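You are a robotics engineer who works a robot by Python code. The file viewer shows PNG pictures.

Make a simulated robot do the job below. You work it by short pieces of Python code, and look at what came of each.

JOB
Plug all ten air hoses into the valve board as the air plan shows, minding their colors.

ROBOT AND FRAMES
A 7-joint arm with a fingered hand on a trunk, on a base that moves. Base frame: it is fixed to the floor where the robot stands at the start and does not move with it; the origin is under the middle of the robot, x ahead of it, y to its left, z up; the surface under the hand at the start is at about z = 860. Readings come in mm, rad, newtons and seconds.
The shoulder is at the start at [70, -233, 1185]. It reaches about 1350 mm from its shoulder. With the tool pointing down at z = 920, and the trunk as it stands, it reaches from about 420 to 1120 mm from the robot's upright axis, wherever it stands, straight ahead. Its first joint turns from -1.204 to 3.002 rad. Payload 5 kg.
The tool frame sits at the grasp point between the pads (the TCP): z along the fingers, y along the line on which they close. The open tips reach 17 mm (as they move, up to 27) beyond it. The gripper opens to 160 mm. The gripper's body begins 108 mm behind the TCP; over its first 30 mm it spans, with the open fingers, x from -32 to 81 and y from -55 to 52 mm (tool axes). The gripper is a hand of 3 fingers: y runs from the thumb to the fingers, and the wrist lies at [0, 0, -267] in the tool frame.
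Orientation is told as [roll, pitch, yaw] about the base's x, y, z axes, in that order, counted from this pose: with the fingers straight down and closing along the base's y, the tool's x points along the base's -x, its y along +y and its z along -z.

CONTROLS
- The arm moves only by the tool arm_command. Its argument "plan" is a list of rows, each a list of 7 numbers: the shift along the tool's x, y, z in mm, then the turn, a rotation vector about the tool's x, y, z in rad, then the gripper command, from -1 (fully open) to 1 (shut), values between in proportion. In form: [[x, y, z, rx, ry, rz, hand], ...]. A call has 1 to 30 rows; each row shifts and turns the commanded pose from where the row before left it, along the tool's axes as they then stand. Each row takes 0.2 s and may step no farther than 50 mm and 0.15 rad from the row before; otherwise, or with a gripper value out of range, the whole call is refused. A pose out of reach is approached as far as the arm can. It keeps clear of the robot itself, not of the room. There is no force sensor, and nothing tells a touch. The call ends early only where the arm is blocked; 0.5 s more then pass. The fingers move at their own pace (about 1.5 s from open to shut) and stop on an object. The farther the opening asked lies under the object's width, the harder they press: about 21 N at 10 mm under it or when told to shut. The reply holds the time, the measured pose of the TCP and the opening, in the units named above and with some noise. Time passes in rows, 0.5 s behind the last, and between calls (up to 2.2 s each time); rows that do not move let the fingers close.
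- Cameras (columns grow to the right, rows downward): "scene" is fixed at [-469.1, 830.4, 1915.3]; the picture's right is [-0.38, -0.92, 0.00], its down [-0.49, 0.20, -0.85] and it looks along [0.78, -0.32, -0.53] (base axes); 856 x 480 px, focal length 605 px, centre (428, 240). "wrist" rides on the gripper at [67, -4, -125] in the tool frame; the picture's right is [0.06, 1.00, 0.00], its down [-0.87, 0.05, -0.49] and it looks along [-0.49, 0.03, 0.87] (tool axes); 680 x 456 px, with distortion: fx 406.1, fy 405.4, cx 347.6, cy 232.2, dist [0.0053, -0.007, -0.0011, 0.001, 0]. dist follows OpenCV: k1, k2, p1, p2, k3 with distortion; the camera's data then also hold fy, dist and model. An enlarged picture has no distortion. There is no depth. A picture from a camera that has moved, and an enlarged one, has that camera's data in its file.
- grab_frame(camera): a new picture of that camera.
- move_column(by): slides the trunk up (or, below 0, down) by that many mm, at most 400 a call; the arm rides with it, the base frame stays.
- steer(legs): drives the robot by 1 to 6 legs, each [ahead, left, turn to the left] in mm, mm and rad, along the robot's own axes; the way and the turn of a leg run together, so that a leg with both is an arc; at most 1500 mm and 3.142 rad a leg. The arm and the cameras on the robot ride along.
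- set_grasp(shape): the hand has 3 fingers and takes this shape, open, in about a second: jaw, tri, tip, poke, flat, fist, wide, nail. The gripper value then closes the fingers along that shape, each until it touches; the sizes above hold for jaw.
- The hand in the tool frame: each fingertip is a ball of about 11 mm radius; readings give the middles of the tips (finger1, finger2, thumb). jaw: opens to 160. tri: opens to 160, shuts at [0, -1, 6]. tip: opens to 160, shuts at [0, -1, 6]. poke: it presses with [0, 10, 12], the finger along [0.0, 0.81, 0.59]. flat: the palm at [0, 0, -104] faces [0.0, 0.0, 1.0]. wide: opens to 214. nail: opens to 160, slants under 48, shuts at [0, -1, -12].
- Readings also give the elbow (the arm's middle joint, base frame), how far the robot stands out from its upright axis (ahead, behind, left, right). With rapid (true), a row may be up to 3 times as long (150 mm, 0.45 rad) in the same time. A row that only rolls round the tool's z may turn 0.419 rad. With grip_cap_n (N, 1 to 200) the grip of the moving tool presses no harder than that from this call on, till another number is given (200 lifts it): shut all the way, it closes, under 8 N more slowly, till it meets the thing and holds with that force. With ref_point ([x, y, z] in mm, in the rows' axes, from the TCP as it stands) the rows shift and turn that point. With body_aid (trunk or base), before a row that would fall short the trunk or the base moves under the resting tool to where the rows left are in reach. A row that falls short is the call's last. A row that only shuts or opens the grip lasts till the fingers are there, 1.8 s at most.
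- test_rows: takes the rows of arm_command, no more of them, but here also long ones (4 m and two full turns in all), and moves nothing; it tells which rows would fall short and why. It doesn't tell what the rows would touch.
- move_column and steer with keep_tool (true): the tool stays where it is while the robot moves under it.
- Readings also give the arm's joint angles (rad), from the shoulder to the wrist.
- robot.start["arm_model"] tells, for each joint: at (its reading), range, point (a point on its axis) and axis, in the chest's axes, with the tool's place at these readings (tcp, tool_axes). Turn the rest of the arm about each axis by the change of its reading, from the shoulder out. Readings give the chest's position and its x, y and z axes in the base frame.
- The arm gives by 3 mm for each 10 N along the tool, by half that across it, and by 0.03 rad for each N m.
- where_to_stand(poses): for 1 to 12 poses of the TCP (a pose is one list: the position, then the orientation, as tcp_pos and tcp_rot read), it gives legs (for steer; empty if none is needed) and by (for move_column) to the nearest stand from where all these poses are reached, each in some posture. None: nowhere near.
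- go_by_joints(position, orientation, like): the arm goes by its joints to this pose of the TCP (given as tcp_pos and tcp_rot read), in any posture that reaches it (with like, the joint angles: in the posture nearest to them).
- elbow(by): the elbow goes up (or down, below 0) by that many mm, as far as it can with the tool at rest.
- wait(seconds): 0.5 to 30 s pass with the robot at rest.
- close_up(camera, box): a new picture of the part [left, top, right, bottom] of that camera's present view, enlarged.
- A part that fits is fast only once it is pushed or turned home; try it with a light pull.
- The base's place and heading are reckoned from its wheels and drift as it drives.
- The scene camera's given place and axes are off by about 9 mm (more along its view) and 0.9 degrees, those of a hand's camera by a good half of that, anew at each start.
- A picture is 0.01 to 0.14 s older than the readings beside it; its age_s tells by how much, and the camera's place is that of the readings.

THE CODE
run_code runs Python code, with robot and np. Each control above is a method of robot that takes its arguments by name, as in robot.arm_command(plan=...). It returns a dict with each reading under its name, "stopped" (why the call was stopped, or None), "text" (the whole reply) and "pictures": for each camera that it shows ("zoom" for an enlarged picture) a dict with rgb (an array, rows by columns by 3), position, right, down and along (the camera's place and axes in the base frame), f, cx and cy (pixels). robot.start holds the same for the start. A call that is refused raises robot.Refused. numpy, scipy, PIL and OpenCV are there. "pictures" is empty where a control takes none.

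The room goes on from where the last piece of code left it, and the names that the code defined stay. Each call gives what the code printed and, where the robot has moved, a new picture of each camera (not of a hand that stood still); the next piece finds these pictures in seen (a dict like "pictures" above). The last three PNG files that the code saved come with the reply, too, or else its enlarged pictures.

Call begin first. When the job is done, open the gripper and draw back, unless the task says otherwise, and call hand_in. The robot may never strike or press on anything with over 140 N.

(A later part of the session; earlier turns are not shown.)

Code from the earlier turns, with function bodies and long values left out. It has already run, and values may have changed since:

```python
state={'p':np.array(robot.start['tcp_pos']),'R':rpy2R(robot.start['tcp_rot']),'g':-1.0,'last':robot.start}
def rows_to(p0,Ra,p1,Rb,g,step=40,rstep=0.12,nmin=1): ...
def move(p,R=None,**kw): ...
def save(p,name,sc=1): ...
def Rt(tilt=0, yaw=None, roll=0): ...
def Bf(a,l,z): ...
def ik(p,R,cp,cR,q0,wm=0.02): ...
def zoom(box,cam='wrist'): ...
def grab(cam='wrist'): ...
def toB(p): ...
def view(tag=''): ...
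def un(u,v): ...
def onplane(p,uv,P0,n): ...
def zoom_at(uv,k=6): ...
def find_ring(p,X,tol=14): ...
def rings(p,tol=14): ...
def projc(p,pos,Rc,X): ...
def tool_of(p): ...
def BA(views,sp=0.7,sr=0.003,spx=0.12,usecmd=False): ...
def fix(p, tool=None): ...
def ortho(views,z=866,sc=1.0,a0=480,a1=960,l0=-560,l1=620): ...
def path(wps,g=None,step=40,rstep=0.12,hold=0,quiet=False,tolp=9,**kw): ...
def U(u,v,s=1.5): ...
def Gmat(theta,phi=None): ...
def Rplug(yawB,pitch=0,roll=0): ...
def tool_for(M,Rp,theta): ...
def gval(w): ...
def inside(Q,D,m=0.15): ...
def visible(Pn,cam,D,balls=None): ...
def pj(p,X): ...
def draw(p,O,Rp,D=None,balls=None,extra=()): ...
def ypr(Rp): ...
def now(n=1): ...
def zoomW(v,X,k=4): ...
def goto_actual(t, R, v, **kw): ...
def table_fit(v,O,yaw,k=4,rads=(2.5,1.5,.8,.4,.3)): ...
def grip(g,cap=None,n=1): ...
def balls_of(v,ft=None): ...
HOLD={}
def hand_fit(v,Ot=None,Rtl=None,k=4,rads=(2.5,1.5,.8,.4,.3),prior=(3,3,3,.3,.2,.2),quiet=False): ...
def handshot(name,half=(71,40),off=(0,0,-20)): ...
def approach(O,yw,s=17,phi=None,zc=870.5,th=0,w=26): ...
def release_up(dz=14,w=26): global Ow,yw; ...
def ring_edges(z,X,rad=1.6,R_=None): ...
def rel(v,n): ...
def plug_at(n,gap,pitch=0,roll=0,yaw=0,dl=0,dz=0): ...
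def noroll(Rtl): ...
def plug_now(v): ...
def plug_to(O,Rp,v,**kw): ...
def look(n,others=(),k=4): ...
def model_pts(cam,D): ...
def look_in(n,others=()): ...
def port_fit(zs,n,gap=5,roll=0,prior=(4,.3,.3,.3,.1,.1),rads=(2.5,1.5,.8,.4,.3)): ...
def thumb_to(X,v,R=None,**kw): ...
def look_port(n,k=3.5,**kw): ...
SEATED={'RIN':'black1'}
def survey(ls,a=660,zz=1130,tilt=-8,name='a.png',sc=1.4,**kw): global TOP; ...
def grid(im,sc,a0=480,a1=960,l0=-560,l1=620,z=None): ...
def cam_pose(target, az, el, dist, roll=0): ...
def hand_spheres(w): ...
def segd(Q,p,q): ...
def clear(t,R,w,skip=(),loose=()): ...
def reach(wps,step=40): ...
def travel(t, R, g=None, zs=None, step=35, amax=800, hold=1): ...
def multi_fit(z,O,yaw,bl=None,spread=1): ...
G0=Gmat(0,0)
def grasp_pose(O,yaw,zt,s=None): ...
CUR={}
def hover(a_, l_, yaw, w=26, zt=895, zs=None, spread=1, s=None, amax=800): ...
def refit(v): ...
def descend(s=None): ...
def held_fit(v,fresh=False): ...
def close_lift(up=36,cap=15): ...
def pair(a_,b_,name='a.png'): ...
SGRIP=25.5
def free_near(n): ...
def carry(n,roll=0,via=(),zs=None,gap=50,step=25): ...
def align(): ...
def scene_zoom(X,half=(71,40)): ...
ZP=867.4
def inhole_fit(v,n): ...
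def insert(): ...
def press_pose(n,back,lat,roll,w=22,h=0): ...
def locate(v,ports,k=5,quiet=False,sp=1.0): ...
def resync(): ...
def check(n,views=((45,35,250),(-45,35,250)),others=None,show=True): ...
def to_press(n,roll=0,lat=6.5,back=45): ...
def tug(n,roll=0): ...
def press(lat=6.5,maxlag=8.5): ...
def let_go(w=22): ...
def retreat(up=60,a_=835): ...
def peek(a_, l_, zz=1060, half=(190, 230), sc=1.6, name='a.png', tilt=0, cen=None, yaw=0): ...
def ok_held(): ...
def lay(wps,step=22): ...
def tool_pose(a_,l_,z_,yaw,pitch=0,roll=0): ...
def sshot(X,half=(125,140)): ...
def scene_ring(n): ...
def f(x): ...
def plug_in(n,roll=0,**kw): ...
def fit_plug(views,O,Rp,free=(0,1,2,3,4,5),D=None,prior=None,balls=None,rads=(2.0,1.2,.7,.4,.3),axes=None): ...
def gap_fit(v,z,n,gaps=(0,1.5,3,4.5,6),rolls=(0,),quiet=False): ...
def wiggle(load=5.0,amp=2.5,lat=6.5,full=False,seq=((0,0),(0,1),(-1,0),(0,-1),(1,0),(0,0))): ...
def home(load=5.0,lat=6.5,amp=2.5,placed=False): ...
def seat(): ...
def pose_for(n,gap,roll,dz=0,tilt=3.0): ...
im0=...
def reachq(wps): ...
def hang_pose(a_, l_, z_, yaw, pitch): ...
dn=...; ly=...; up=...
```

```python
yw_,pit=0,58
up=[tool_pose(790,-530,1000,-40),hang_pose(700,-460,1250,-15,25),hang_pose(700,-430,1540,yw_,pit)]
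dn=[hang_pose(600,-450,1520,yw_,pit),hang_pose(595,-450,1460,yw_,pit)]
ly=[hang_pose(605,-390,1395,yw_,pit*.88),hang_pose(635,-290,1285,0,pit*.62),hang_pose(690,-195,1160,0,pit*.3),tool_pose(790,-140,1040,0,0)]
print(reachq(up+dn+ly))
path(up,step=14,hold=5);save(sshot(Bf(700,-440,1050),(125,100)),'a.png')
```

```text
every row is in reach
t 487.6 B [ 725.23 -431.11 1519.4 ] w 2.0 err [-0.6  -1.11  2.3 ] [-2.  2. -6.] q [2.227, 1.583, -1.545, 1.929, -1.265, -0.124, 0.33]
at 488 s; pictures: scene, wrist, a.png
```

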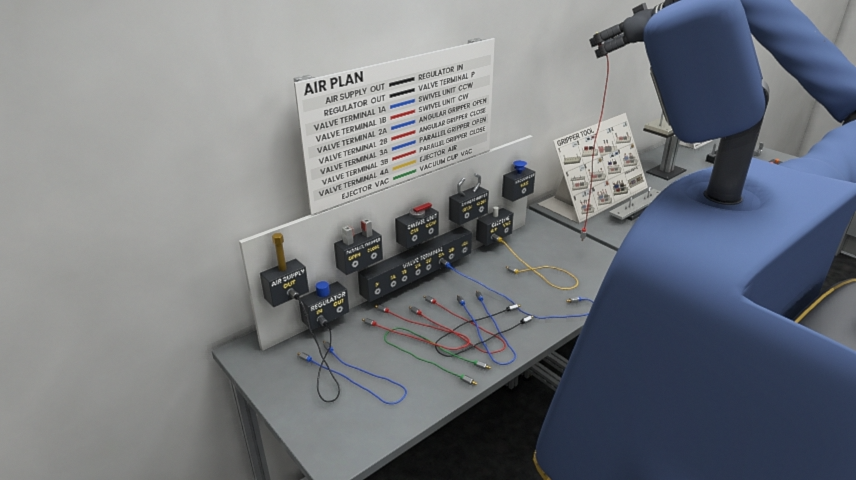

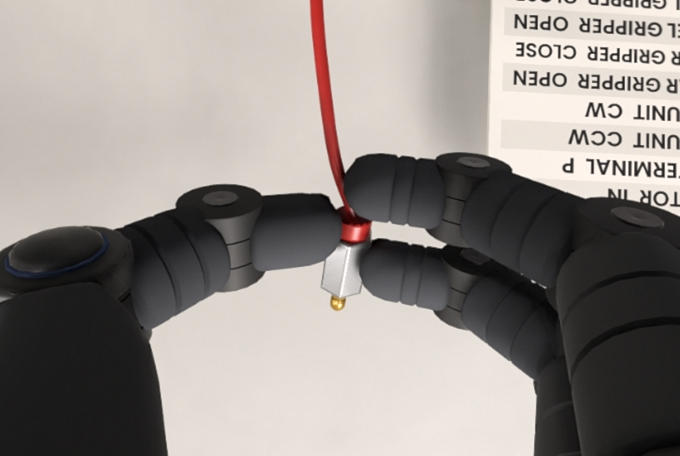

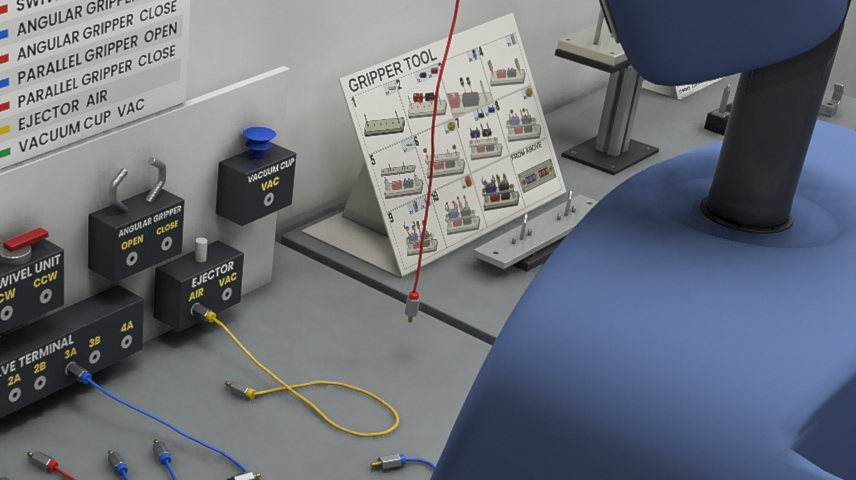

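```python
path(dn[:1],step=10,hold=6,quiet=True);path(dn[1:],step=8,hold=3,quiet=True)
path(ly,step=14,hold=2)
v=now();im0=held_fit(v,True);pair(im0,sshot(Bf(720,-230,880),(100,56))[:,90:770])
for ro in (15,20,25,30): print(ro,clear(*pose_for('3B',-6.5,ro),4),clear(*pose_for('3B',-6.5,ro),22),clear(*press_pose('3B',37,6.5,ro),22),clear(*press_pose('3B',45,19.5,ro),22))
```

```text
t 505.9 B [ 761.27 -141.35 1041.3 ] w 1.9 err [-1.73 -1.35  1.3 ] [-5. -4. -4.] q [1.831, 0.908, -2.044, 1.761, -1.281, 0.094, 0.841]
held O [-26.96  -2.62  -3.5 ] phi 5.4 lean 2.0 {'n': 79, 'med': 0.031, 'inl': 0.91} w 1.9
15 {'blocks': 3.6, '3A': 2.7} {'blocks': 3.6, '3A': 1.4} {'blocks': 22.1, '3A': 1.4} {'blocks': 30.1, '3A': 6.2}
20 {'blocks': 3.6, '3A': 5.8} {'blocks': 3.6, '3A': 4.7} {'blocks': 22.1, '3A': 3.8} {'blocks': 30.1, '3A': 8.0}
25 {'blocks': 3.6, '3A': 8.9} {'blocks': 3.6, '3A': 7.6} {'blocks': 20.9, '3A': 6.3} {'blocks': 30.1, '3A': 9.9}
30 {'blocks': 3.6, '3A': 11.8} {'blocks': 3.6, '3A': 10.4} {'blocks': 14.6, '3A': 8.9} {'blocks': 24.8, '3A': 12.0}
at 506 s; pictures: scene, wrist, a.png
```

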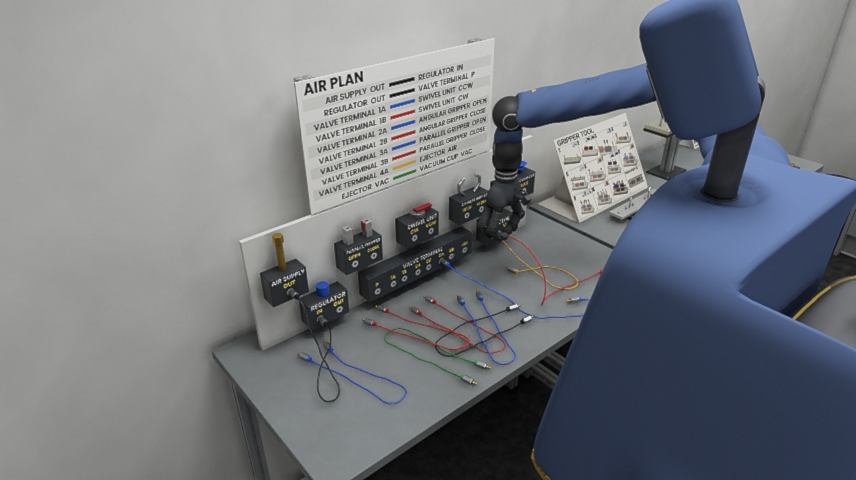

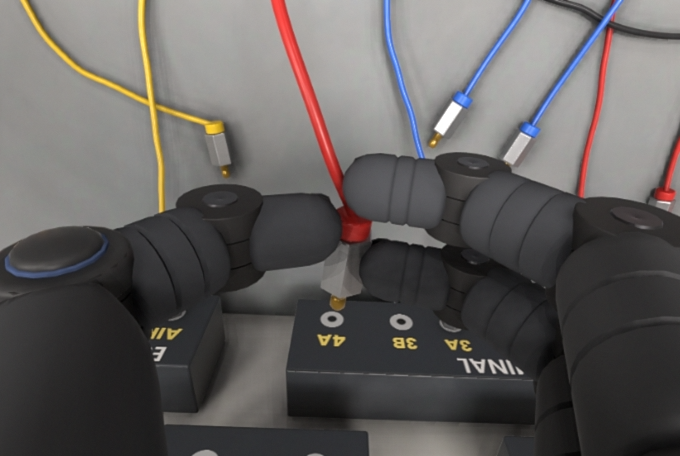

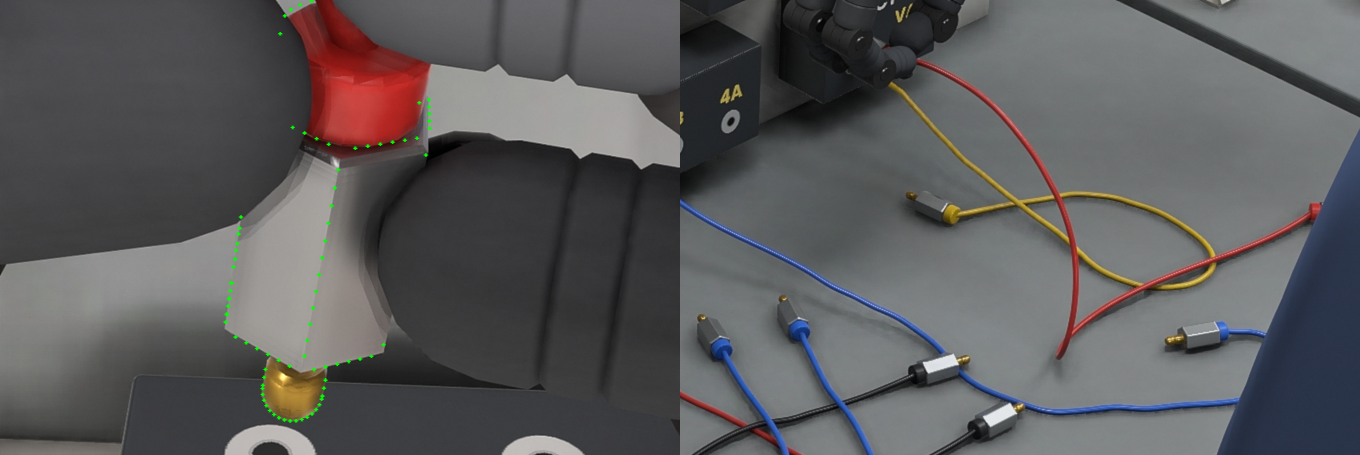

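```python
print(toB(state['p']), HOLD, SEATED)
import inspect
plug_in('3B',roll=25)
print(SEATED)
```

```text
[ 763. -140. 1040.] {'O': array([-26.96,  -2.62,  -3.5 ]), 'R': array([[-0.99, -0.1 , -0.03],
       [-0.09,  0.99, -0.04],
       [ 0.03, -0.04, -1.  ]]), 'q': {'n': 79, 'med': 0.031, 'inl': 0.91}} {'RIN': 'black1', 'SUP': np.float64(0.31), '3A': 1.07, 'EAIR': 0.56}
clear at detent {'blocks': 3.6, '3A': 8.9} open {'blocks': 3.6, '3A': 7.6}
locate [('3B', 90), ('4A', 90)] d [-0.26 -0.5  -1.85] [-0.18 -1.63  0.77] res 0.041
held O [-25.92  -2.45  -3.07] phi 5.5 lean 3.6 {'n': 71, 'med': 0.034, 'inl': 0.93} w 0.3
  tip-port [-48.3   -0.18  11.1 ] ypr [ 0.23 -0.44 24.97] tool tilt 3.1
held O [-26.37  -2.53  -2.54] phi 5.5 lean 3.4 {'n': 64, 'med': 0.041, 'inl': 0.86} w 0.3
  tip-port [-12.24   0.87   0.3 ] ypr [ 0.04  0.06 24.68] tool tilt 3.4
held O [-26.62  -2.54  -2.2 ] phi 5.6 lean 3.3 {'n': 67, 'med': 0.044, 'inl': 0.82} w 0.3
  tip-port [-3.39  0.63 -0.5 ] ypr [-0.37  0.12 25.07] tool tilt 3.5
  hex front [-8.16 -0.91  1.59] slid 0.4 {'n': 46, 'med': 0.035, 'inl': 0.93} lag [-1.55  0.42 -1.08]
  hex front [-6.54 -0.65  1.26] slid 0.4 {'n': 44, 'med': 0.029, 'inl': 0.91} lag [ 0.74 -0.03 -0.88]
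3B hex front [-5.02 -0.18  0.  ] ypr [ 0.28 -0.27 26.75] {'n': 110, 'med': 0.044, 'inl': 0.83}
before: gap 5.7 ball [-48.05   6.45   0.15]
  ball back/lag 40.1/2.8 37.7/3.5 end 37.3/5.6
3B hex front [-1.12 -0.08  0.  ] ypr [ 1.19  2.44 28.69] {'n': 105, 'med': 0.088, 'inl': 0.75}
1.12
{'RIN': 'black1', 'SUP': np.float64(0.31), '3A': 1.07, 'EAIR': 0.56, '3B': 1.12}
at 525 s; pictures: scene, wrist, a.png
```

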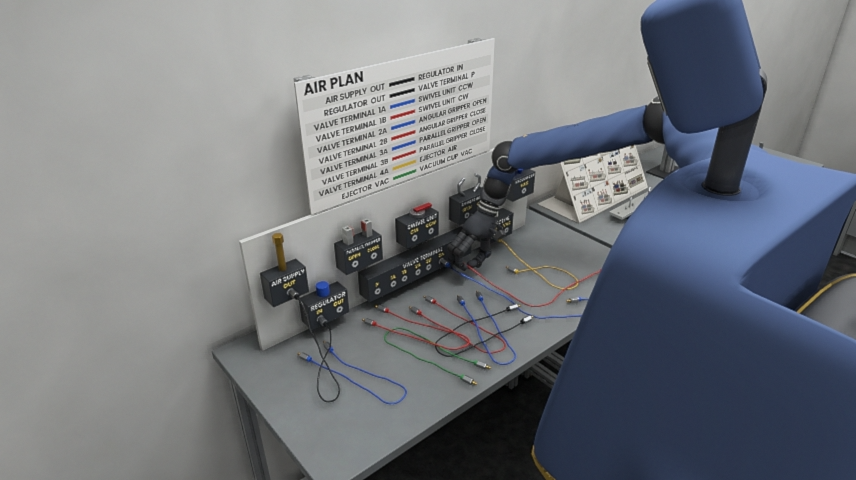

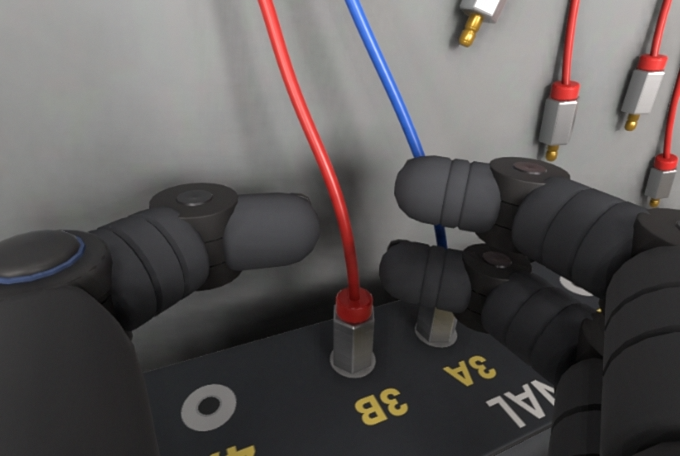

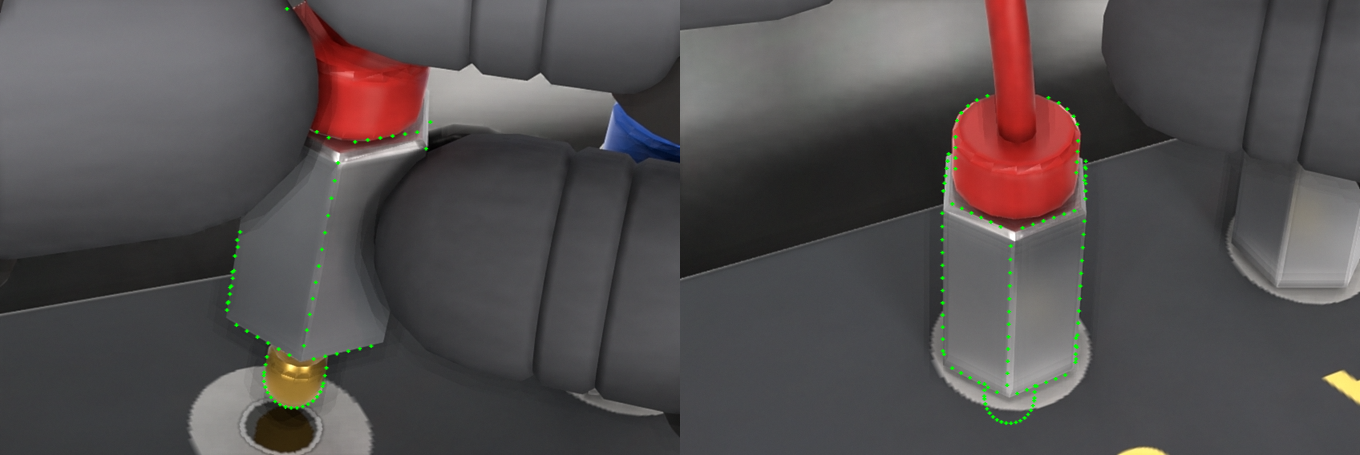

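```python
retreat()
v=peek(740,-280,zz=1100,half=(230,260),cen=720)
```

```text
at 529 s; pictures: scene, wrist, a.png
```

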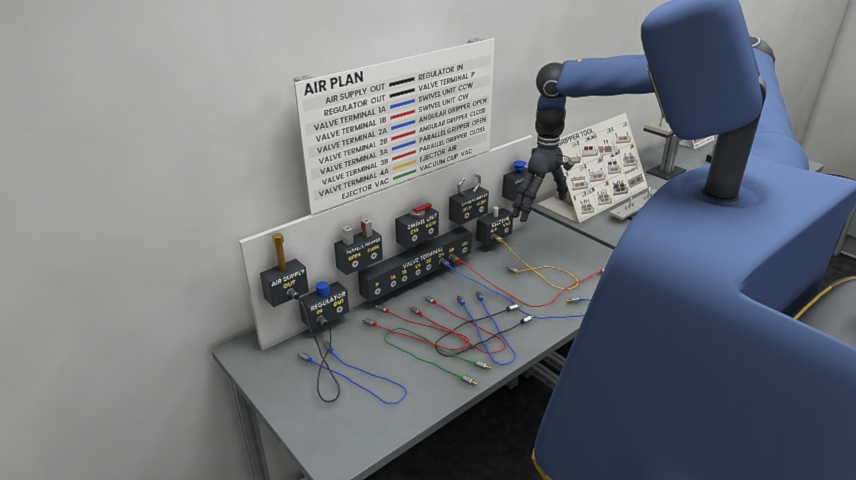

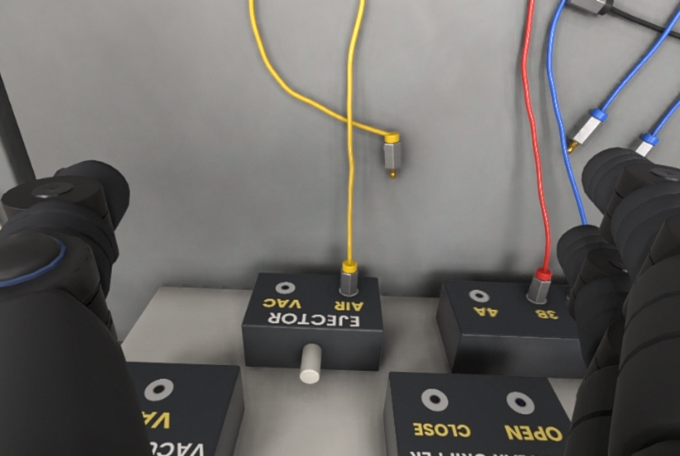

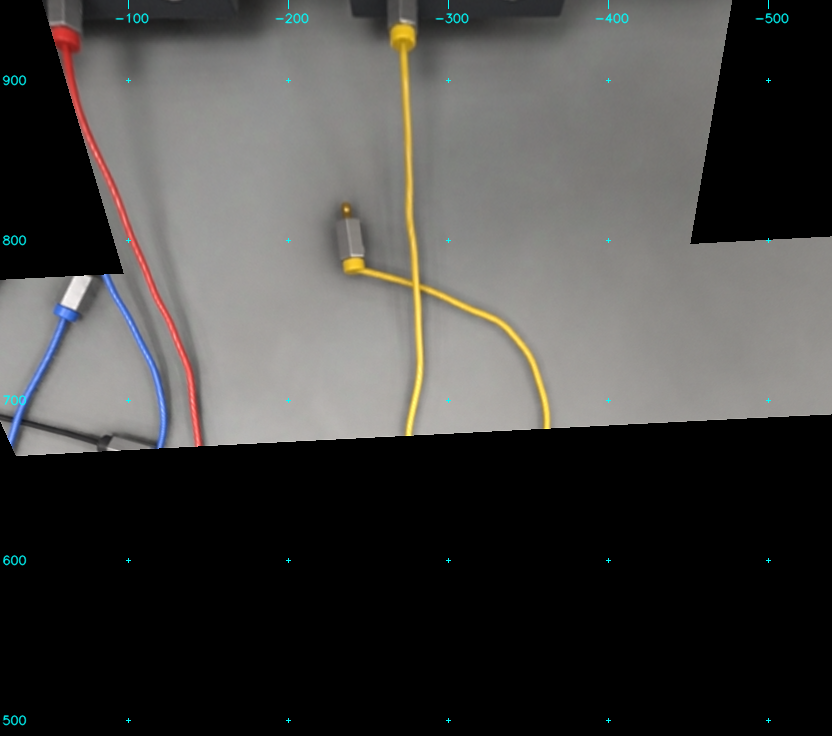

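```python
grip(gval(24),n=2)
im=hover(814,-238,5,w=22,zs=1000)
save(im,'a.png')
```

```text
grip w 24.4 [[14.9, 21.9, -12.5], [-15.2, 22.6, -11.7], [-0.4, -24.0, -13.9]] [ 745.22 -280.51 1104.1 ]
clear at grasp {'blocks': 77.0}
plug [ 810.07 -237.43  867.4 ] [ 7.57 -0.36 -3.28] {'n': 134, 'med': 0.125, 'inl': 0.63}
at 535 s; pictures: scene, wrist, a.png
```

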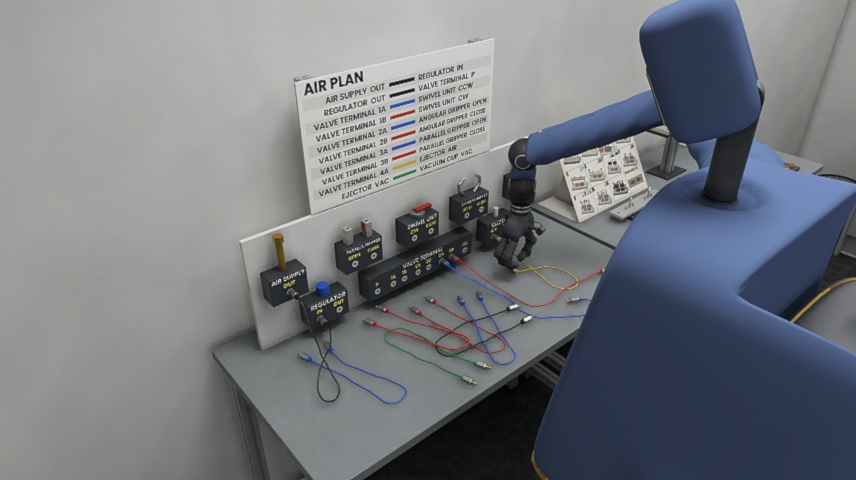

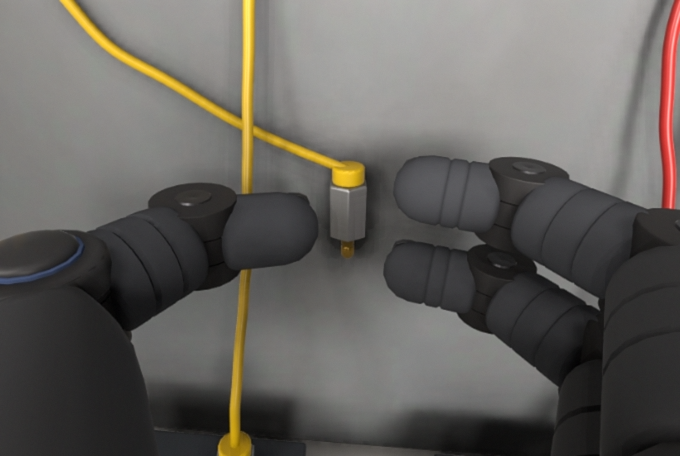

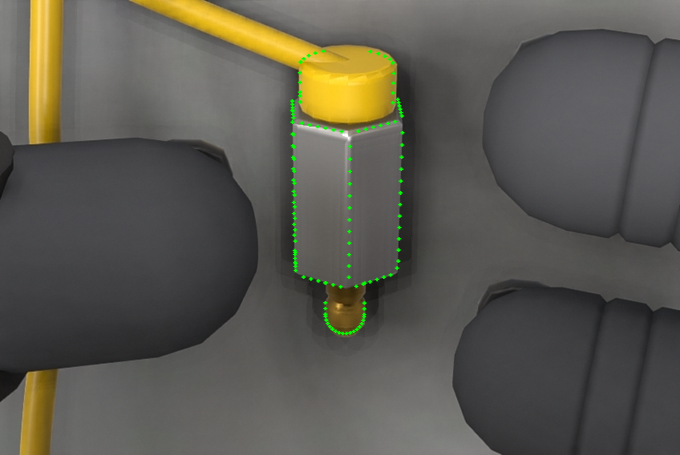

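```python
im0=descend();im1=close_lift();pair(im0,im1);print(ok_held())
```

```text
down: O in tool [-24.16  -0.22  -8.82] tcp z 858.6 {'n': 132, 'med': 0.073, 'inl': 0.73}
down: O in tool [-23.24  -1.03  -9.05] tcp z 858.3 {'n': 132, 'med': 0.033, 'inl': 0.73}
held O [-20.45  -0.7   -3.4 ] phi 3.0 lean 13.5 {'n': 45, 'med': 0.122, 'inl': 0.56} w 0.1
[[14.6, -1.1, -13.6], [-14.6, 14.2, -11.0], [0.5, -13.8, -13.5]]
False
at 542 s; pictures: scene, wrist, a.png
```

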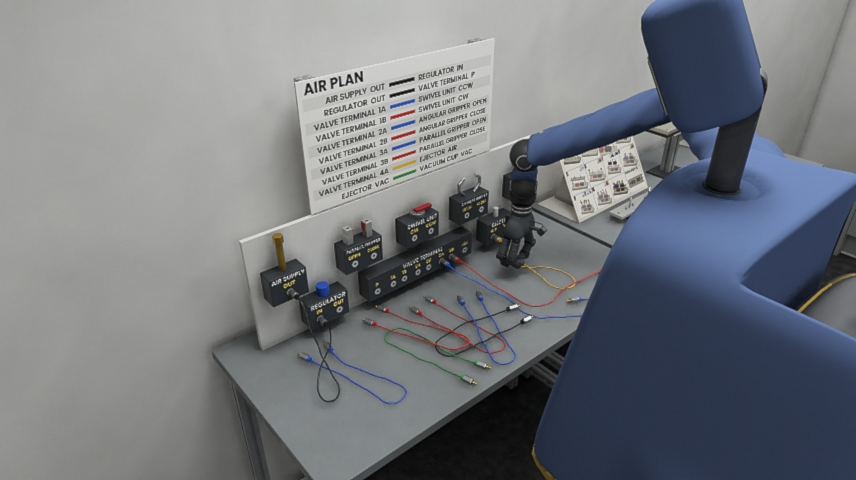

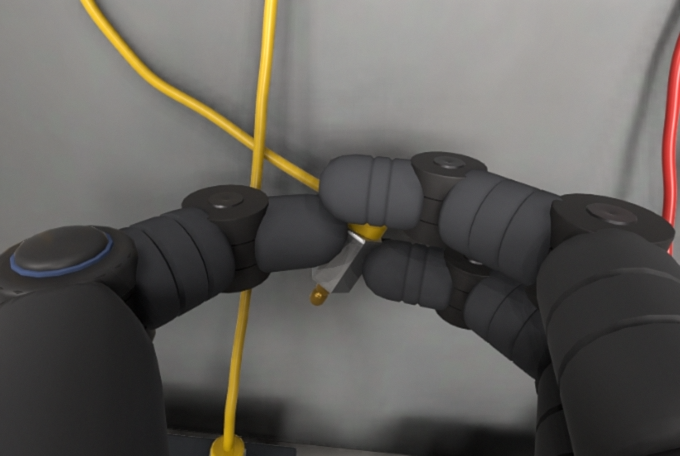

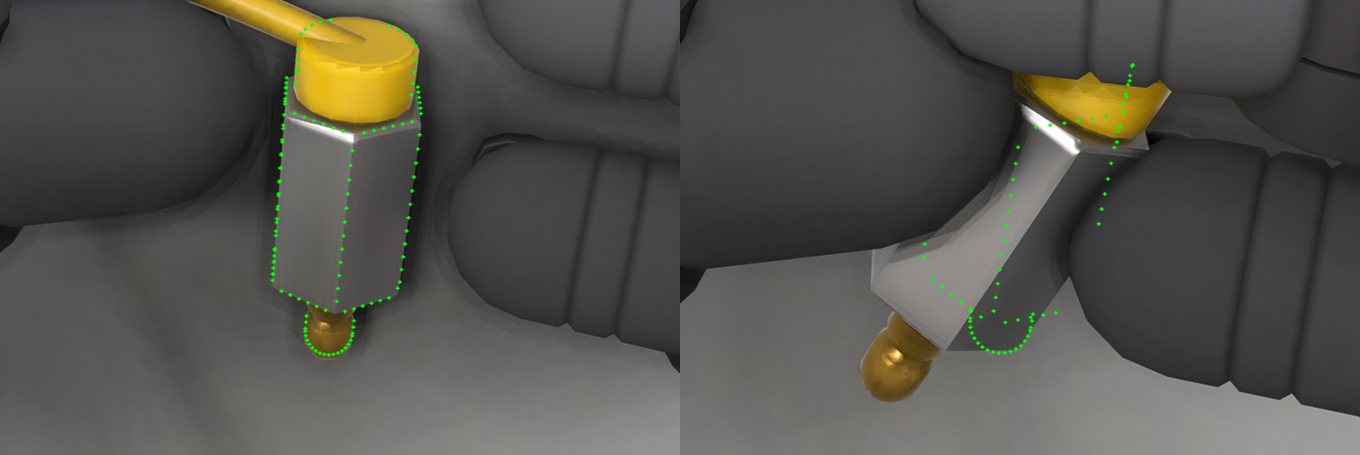

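```python
print(SGRIP)
print(toB(state['p']), state['last']['joint angles'])
for y in (40,60,75,90):
    R=Rplug(y)@G0.T
    print(y,reach([(Bf(800,-215,900),R),(Bf(800,-215,864),R)]),clear(Bf(800,-215,864),R,24))
```

```text
25.5
[ 782.97 -240.83  891.79] [1.674, 0.911, -2.18, 1.527, -1.042, 0.08, 0.496]
40 True {'blocks': 58.0}
60 True {'blocks': 42.5}
75 True {'blocks': 37.2}
90 True {'blocks': 42.3}
at 542 s; pictures: scene, wrist
```

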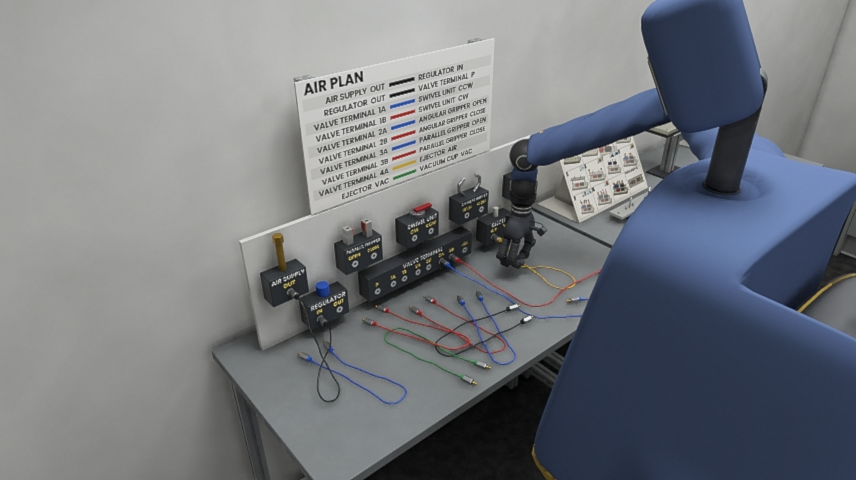

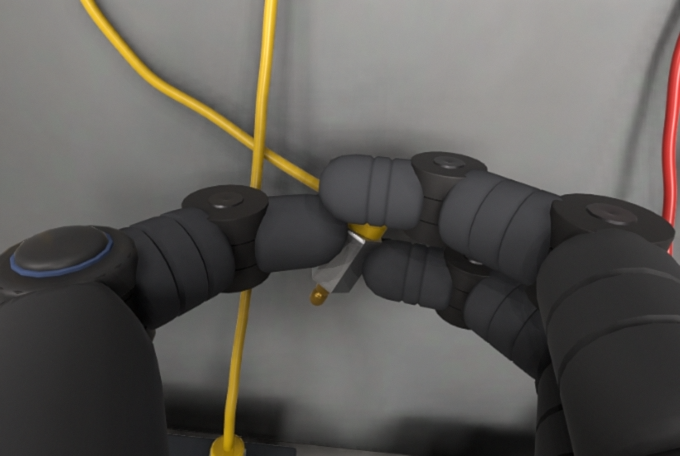

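```python
lay([(815,-215,900,35),(818,-190,885,72)],step=14)
im=hover(820,-198,48,w=22,spread=1.6)
save(im,'a.png')
```

```text
clear at grasp {'blocks': 49.2}
plug [ 823.28 -193.24  867.4 ] [62.79  0.38  4.65] {'n': 131, 'med': 0.171, 'inl': 0.42}
at 550 s; pictures: scene, wrist, a.png
```

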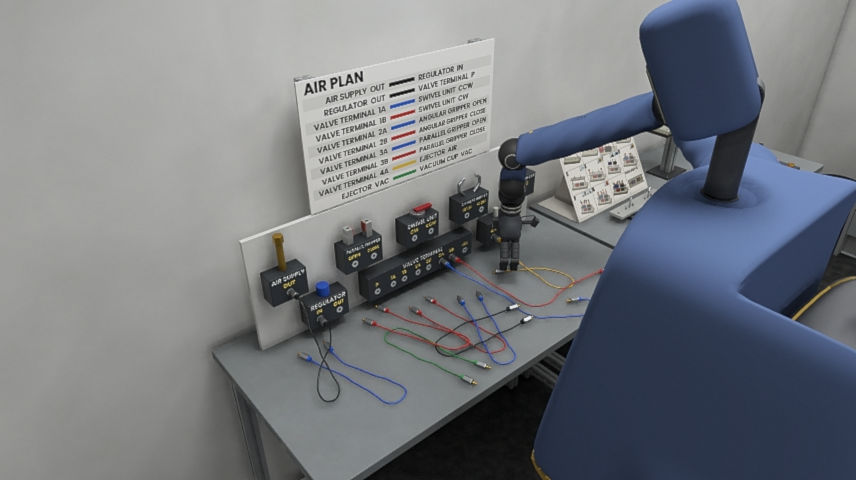

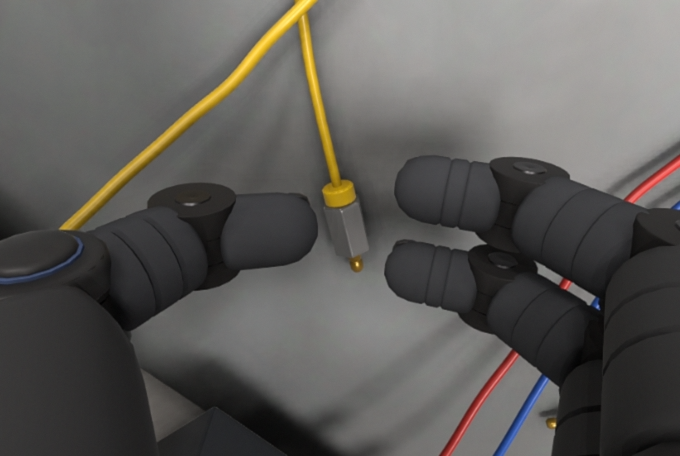

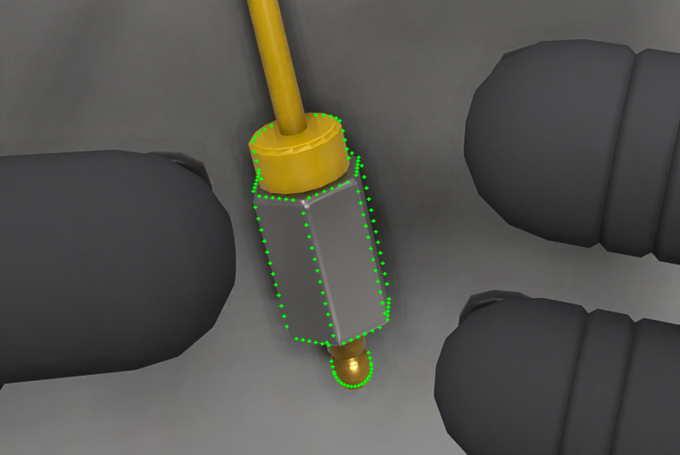

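```python
im=hover(823,-194,60,w=22,spread=.5)
if CUR['q']['inl']>.55:
    im0=descend();im1=close_lift();pair(im0,im1);print(ok_held())
else: save(im,'a.png')
```

```text
clear at grasp {'blocks': 33.6, 'EAIR': 10.4}
plug [ 822.29 -192.49  867.4 ] [62.99  0.02  0.37] {'n': 119, 'med': 0.091, 'inl': 0.74}
down: O in tool [-25.88  -0.96  -9.05] tcp z 858.4 {'n': 132, 'med': 0.065, 'inl': 0.81}
held O [-28.1   -3.38  -3.51] phi 7.4 lean 1.5 {'n': 80, 'med': 0.051, 'inl': 0.8} w 1.6
[[15.1, 5.8, -13.1], [-15.5, 13.7, -11.6], [0.0, -16.2, -13.0]]
True
at 557 s; pictures: scene, wrist, a.png
```

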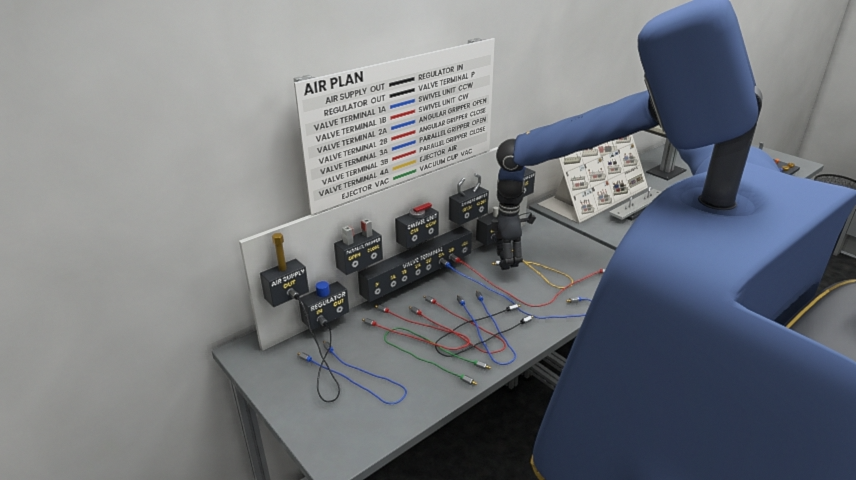

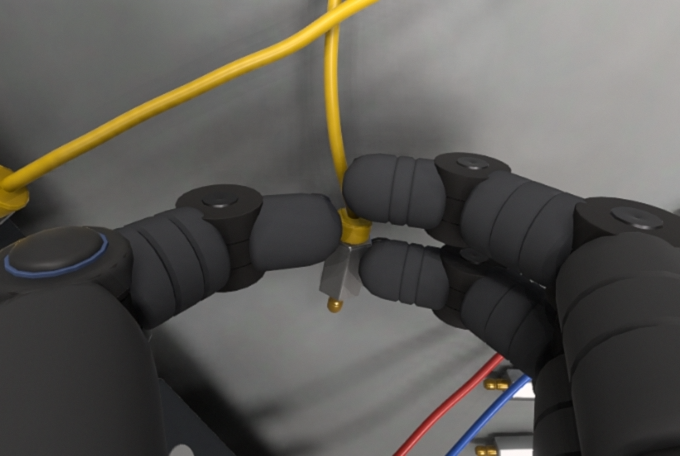

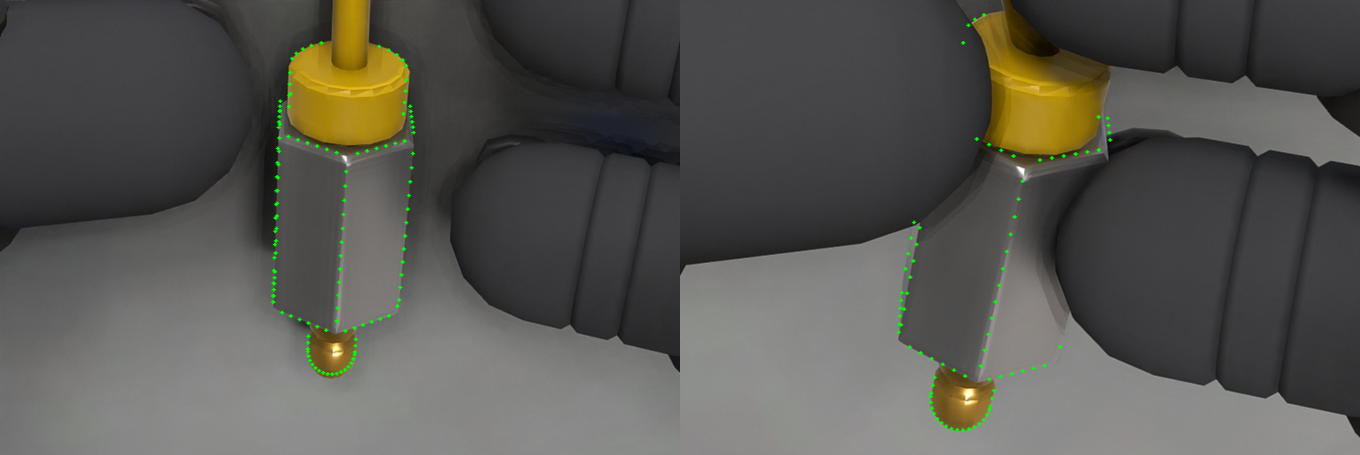

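```python
def rolls(n,rs=(-25,-20,-15,0,15,20,25)):
    for r_ in rs:
        print(r_,clear(*pose_for(n,-6.5,r_),6),clear(*pose_for(n,-6.5,r_),22),clear(*press_pose(n,37,6.5,r_),22,skip=[n]))
rolls('4A',(10,15,20,25))
plug_in('4A',roll=20,via=[tool_pose(810,-190,930,20)])
```

```text
10 {'blocks': 4.0, '3B': 5.3} {'blocks': 4.0, '3B': 2.7} {'blocks': 22.1, '3B': 8.7}
15 {'blocks': 4.0, '3B': 9.1} {'blocks': 4.0, '3B': 7.2} {'blocks': 22.1, '3B': 10.8}
20 {'blocks': 4.0, '3B': 12.9} {'blocks': 4.0, '3B': 11.6} {'blocks': 22.1, '3B': 13.1}
25 {'blocks': 4.0} {'blocks': 4.0} {'blocks': 22.1}
clear at detent {'blocks': 4.0, '3B': 12.9} open {'blocks': 4.0, '3B': 11.6}
locate [('4A', 90)] d [ 1.75  0.52 -1.22] [ 0.16 -0.46  0.17] res 0.021
held O [-27.5   -3.38  -3.66] phi 8.2 lean 1.5 {'n': 76, 'med': 0.049, 'inl': 0.82} w 0.2
  tip-port [-49.11   0.2   13.21] ypr [-1.07  1.32 19.91] tool tilt 3.1
held O [-27.54  -3.46  -3.57] phi 7.9 lean 1.6 {'n': 76, 'med': 0.032, 'inl': 0.87} w 0.2
  tip-port [-11.96  -1.09   0.03] ypr [-0.72  1.32 19.92] tool tilt 3.1
held O [-27.59  -3.46  -3.5 ] phi 7.9 lean 1.7 {'n': 76, 'med': 0.045, 'inl': 0.74} w 0.2
  tip-port [-3.4   0.45 -0.47] ypr [-0.19  1.12 19.96] tool tilt 2.8
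  hex front [-8.54 -0.53  0.68] slid 0.1 {'n': 50, 'med': 0.027, 'inl': 0.78} lag [-0.51  0.96 -1.15]
  hex front [-6.3  -0.57  0.62] slid 0.3 {'n': 50, 'med': 0.047, 'inl': 0.78} lag [ 1.39  1.14 -1.04]
4A hex front [-4.94 -0.1   0.  ] ypr [ 0.91 -0.02 19.14] {'n': 109, 'med': 0.06, 'inl': 0.72}
before: gap 5.3 ball [-46.74   7.36  -0.16]
  ball back/lag 39.3/2.5 37.8/4.4 end 37.3/5.7
4A hex front [-0.87 -0.33  0.  ] ypr [ 1.38  0.8  17.87] {'n': 109, 'med': 0.043, 'inl': 0.8}
0.87
at 578 s; pictures: scene, wrist, a.png
```

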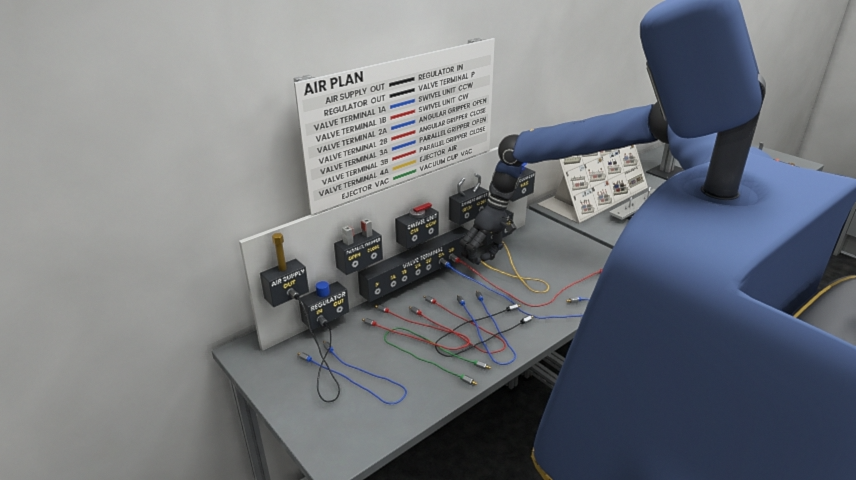

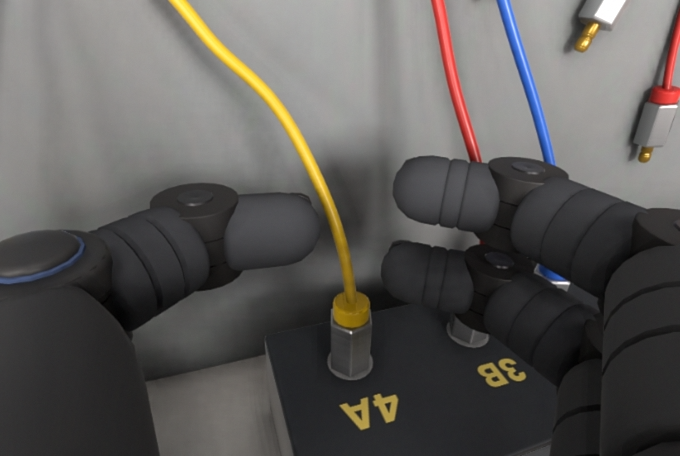

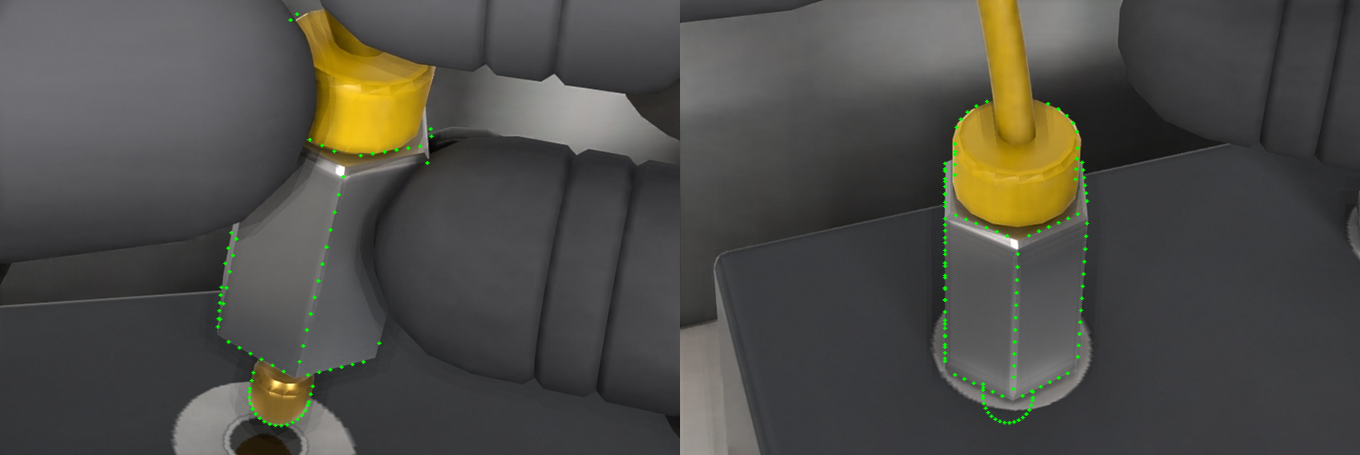

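```python
retreat()
move(Bf(760,-150,1050),Rt(0),quiet=True)
survey([-80,80,240],a=640,zz=1130,a0=470,a1=960,l0=-330,l1=500,sc=1.7)
```

```text
at 589 s; pictures: scene, wrist, a.png
```

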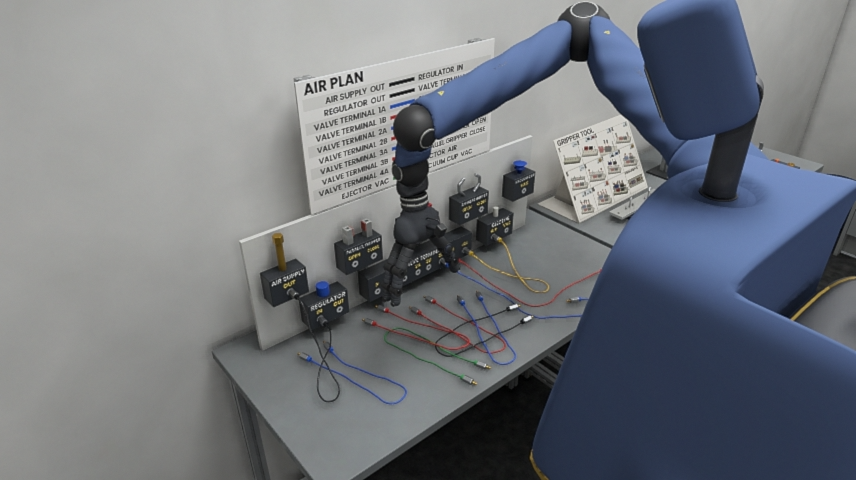

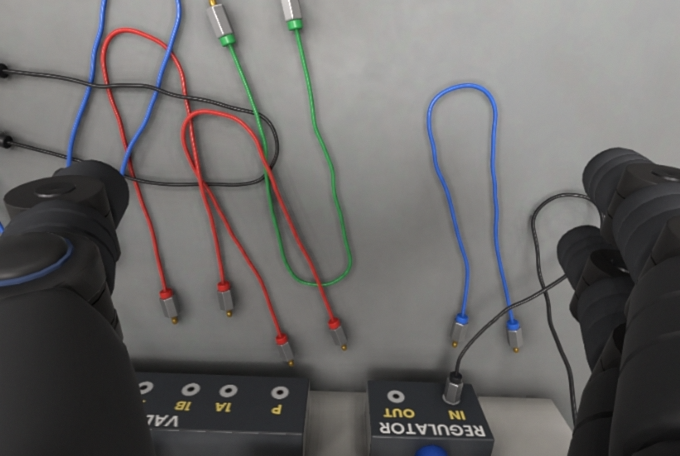

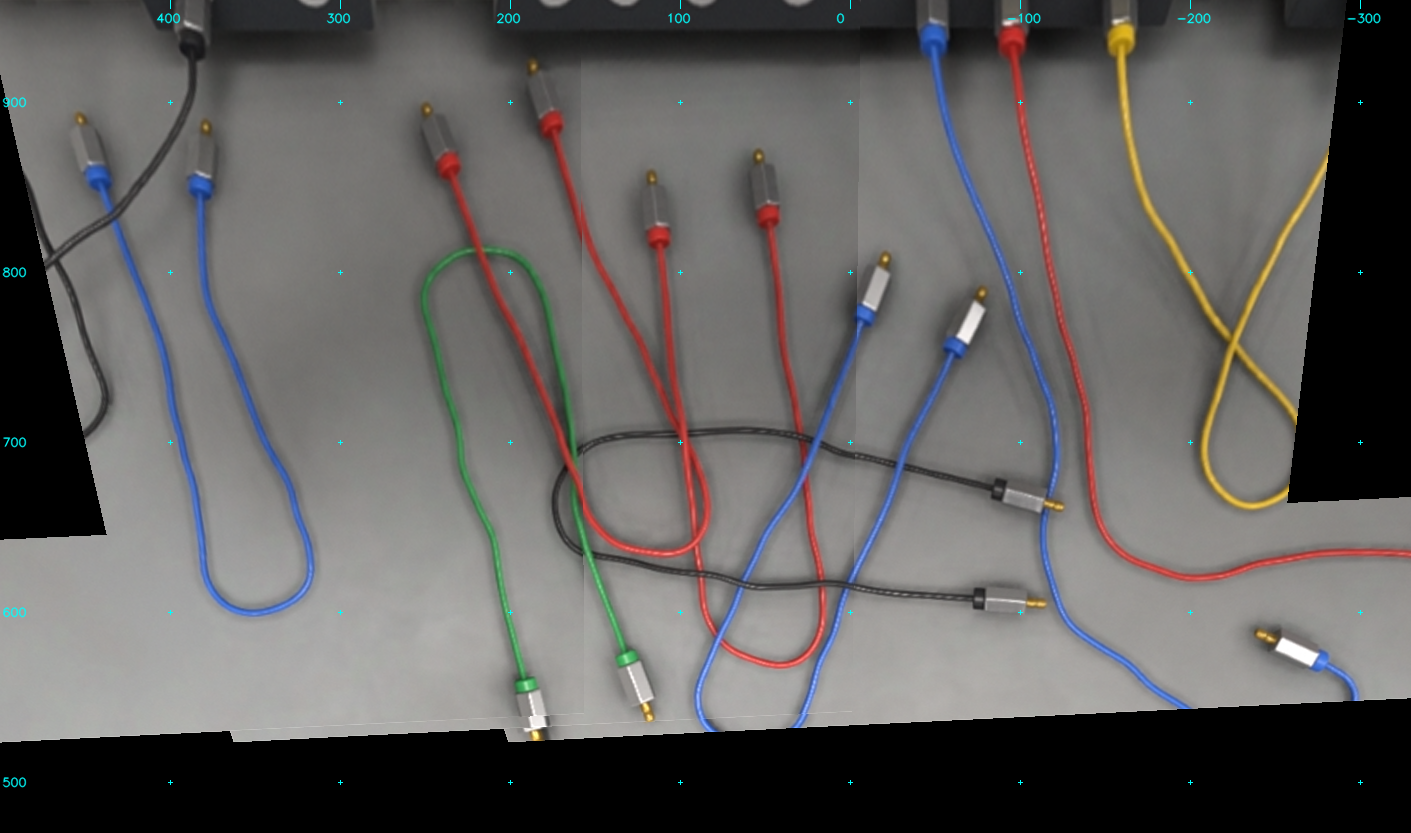

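```python
print([ (j['range']) for j in robot.start['arm_model']['joints']] if 'joints' in robot.start['arm_model'] else robot.start['arm_model'])
print(state['last']['joint angles'])
for sgn in (1,-1):
    ys=np.linspace(0,187 if sgn>0 else -173,5)
    wps=[tool_pose(600-15*i,184,1050,y) for i,y in enumerate(ys)]+[tool_pose(535,184,860,ys[-1])]
    print(sgn,reachq(wps))
```

```text
{'at': [2.77752, -0.20647, -2.54417, 1.17024, -1.1849, 1.52455, 1.01299], 'range': [[-1.15192, 2.96706], [-0.40143, 2.56563], [-2.56563, 2.56563], [0.03491, 2.51327], [-1.46608, 1.46608], [-2.00713, 2.00713], [-3.00197, 3.00197]], 'point': [[65.8, -144.3, 0.9], [65.8, -232.3, 1.0], [124.0, -197.6, 155.2], [287.3, -96.0, 500.1], [632.0, 152.0, 533.0], [711.8, 102.1, 529.2], [712.2, 102.2, 474.2]], 'axis': [[0.0, -1.0, 0.0008], [0.9357, -0.0003, -0.3528], [0.3453, 0.2057, 0.9157], [-0.5861, 0.8093, 0.0392], [0.0322, -0.0251, 0.9992], [0.5296, 0.8483, 0.0043], [0.007, 0.0006, -1.0]], 'slides': [False, False, False, False, False, False, False], 'tcp': [713.7, 102.3, 262.4], 'tool_axes': [[-1.0, 0.0002, -0.007], [0.0002, 1.0, 0.0006], [0.007, 0.0006, -1.0]]}
[1.944, 0.382, -1.962, 1.962, -1.22, 0.363, 1.56]
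1 every row is in reach
-1 would fall short: row 3, 4, 5, 6 (row 3: joint 5, 7 at its end (1 is at the shoulder); short by 3.0 mm and 0.1
at 589 s; pictures: scene, wrist
```

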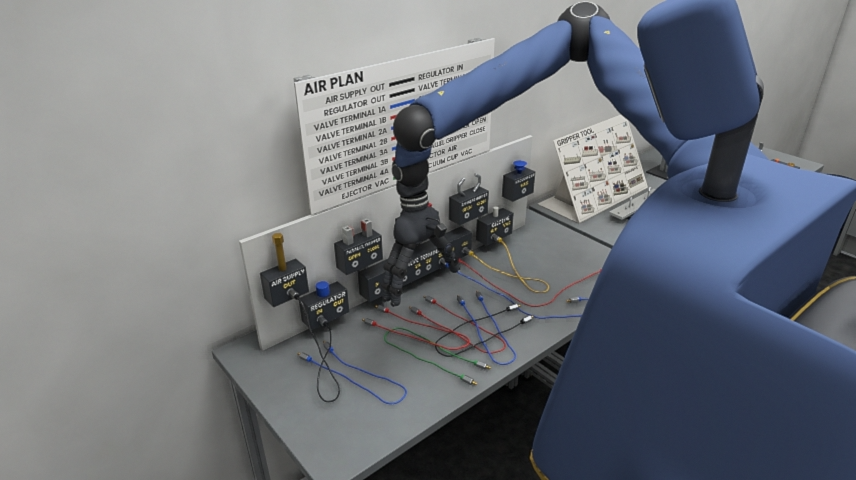

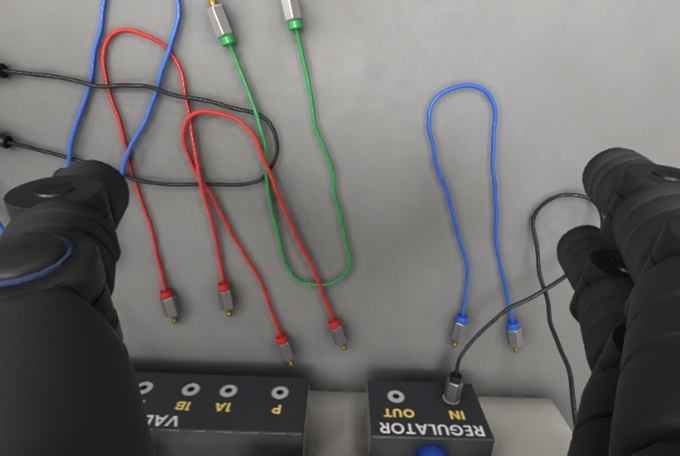

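```python
grip(gval(22),n=2)
path([tool_pose(600,200,1050,60),tool_pose(570,190,1000,125),tool_pose(535,184,940,187)],step=30,quiet=True)
print(clear(*grasp_pose(Bf(535,184,ZP),192,858),22,loose=[((550,121,867),(572,130,867))]))
im=hover(533,184,192,w=22)
save(im,'a.png')
```

```text
grip w 22.2 [[15.0, 20.9, -11.8], [-15.3, 21.5, -11.4], [0.1, -22.8, -14.6]] [ 641.82  241.07 1131.  ]
{'blocks': 273.1, 'loose0': -4.5}
clear at grasp {'blocks': 275.1}
plug [533.17 184.16 867.4 ] [-166.05   -0.01   -1.06] {'n': 133, 'med': 0.075, 'inl': 0.76}
at 600 s; pictures: scene, wrist, a.png
```

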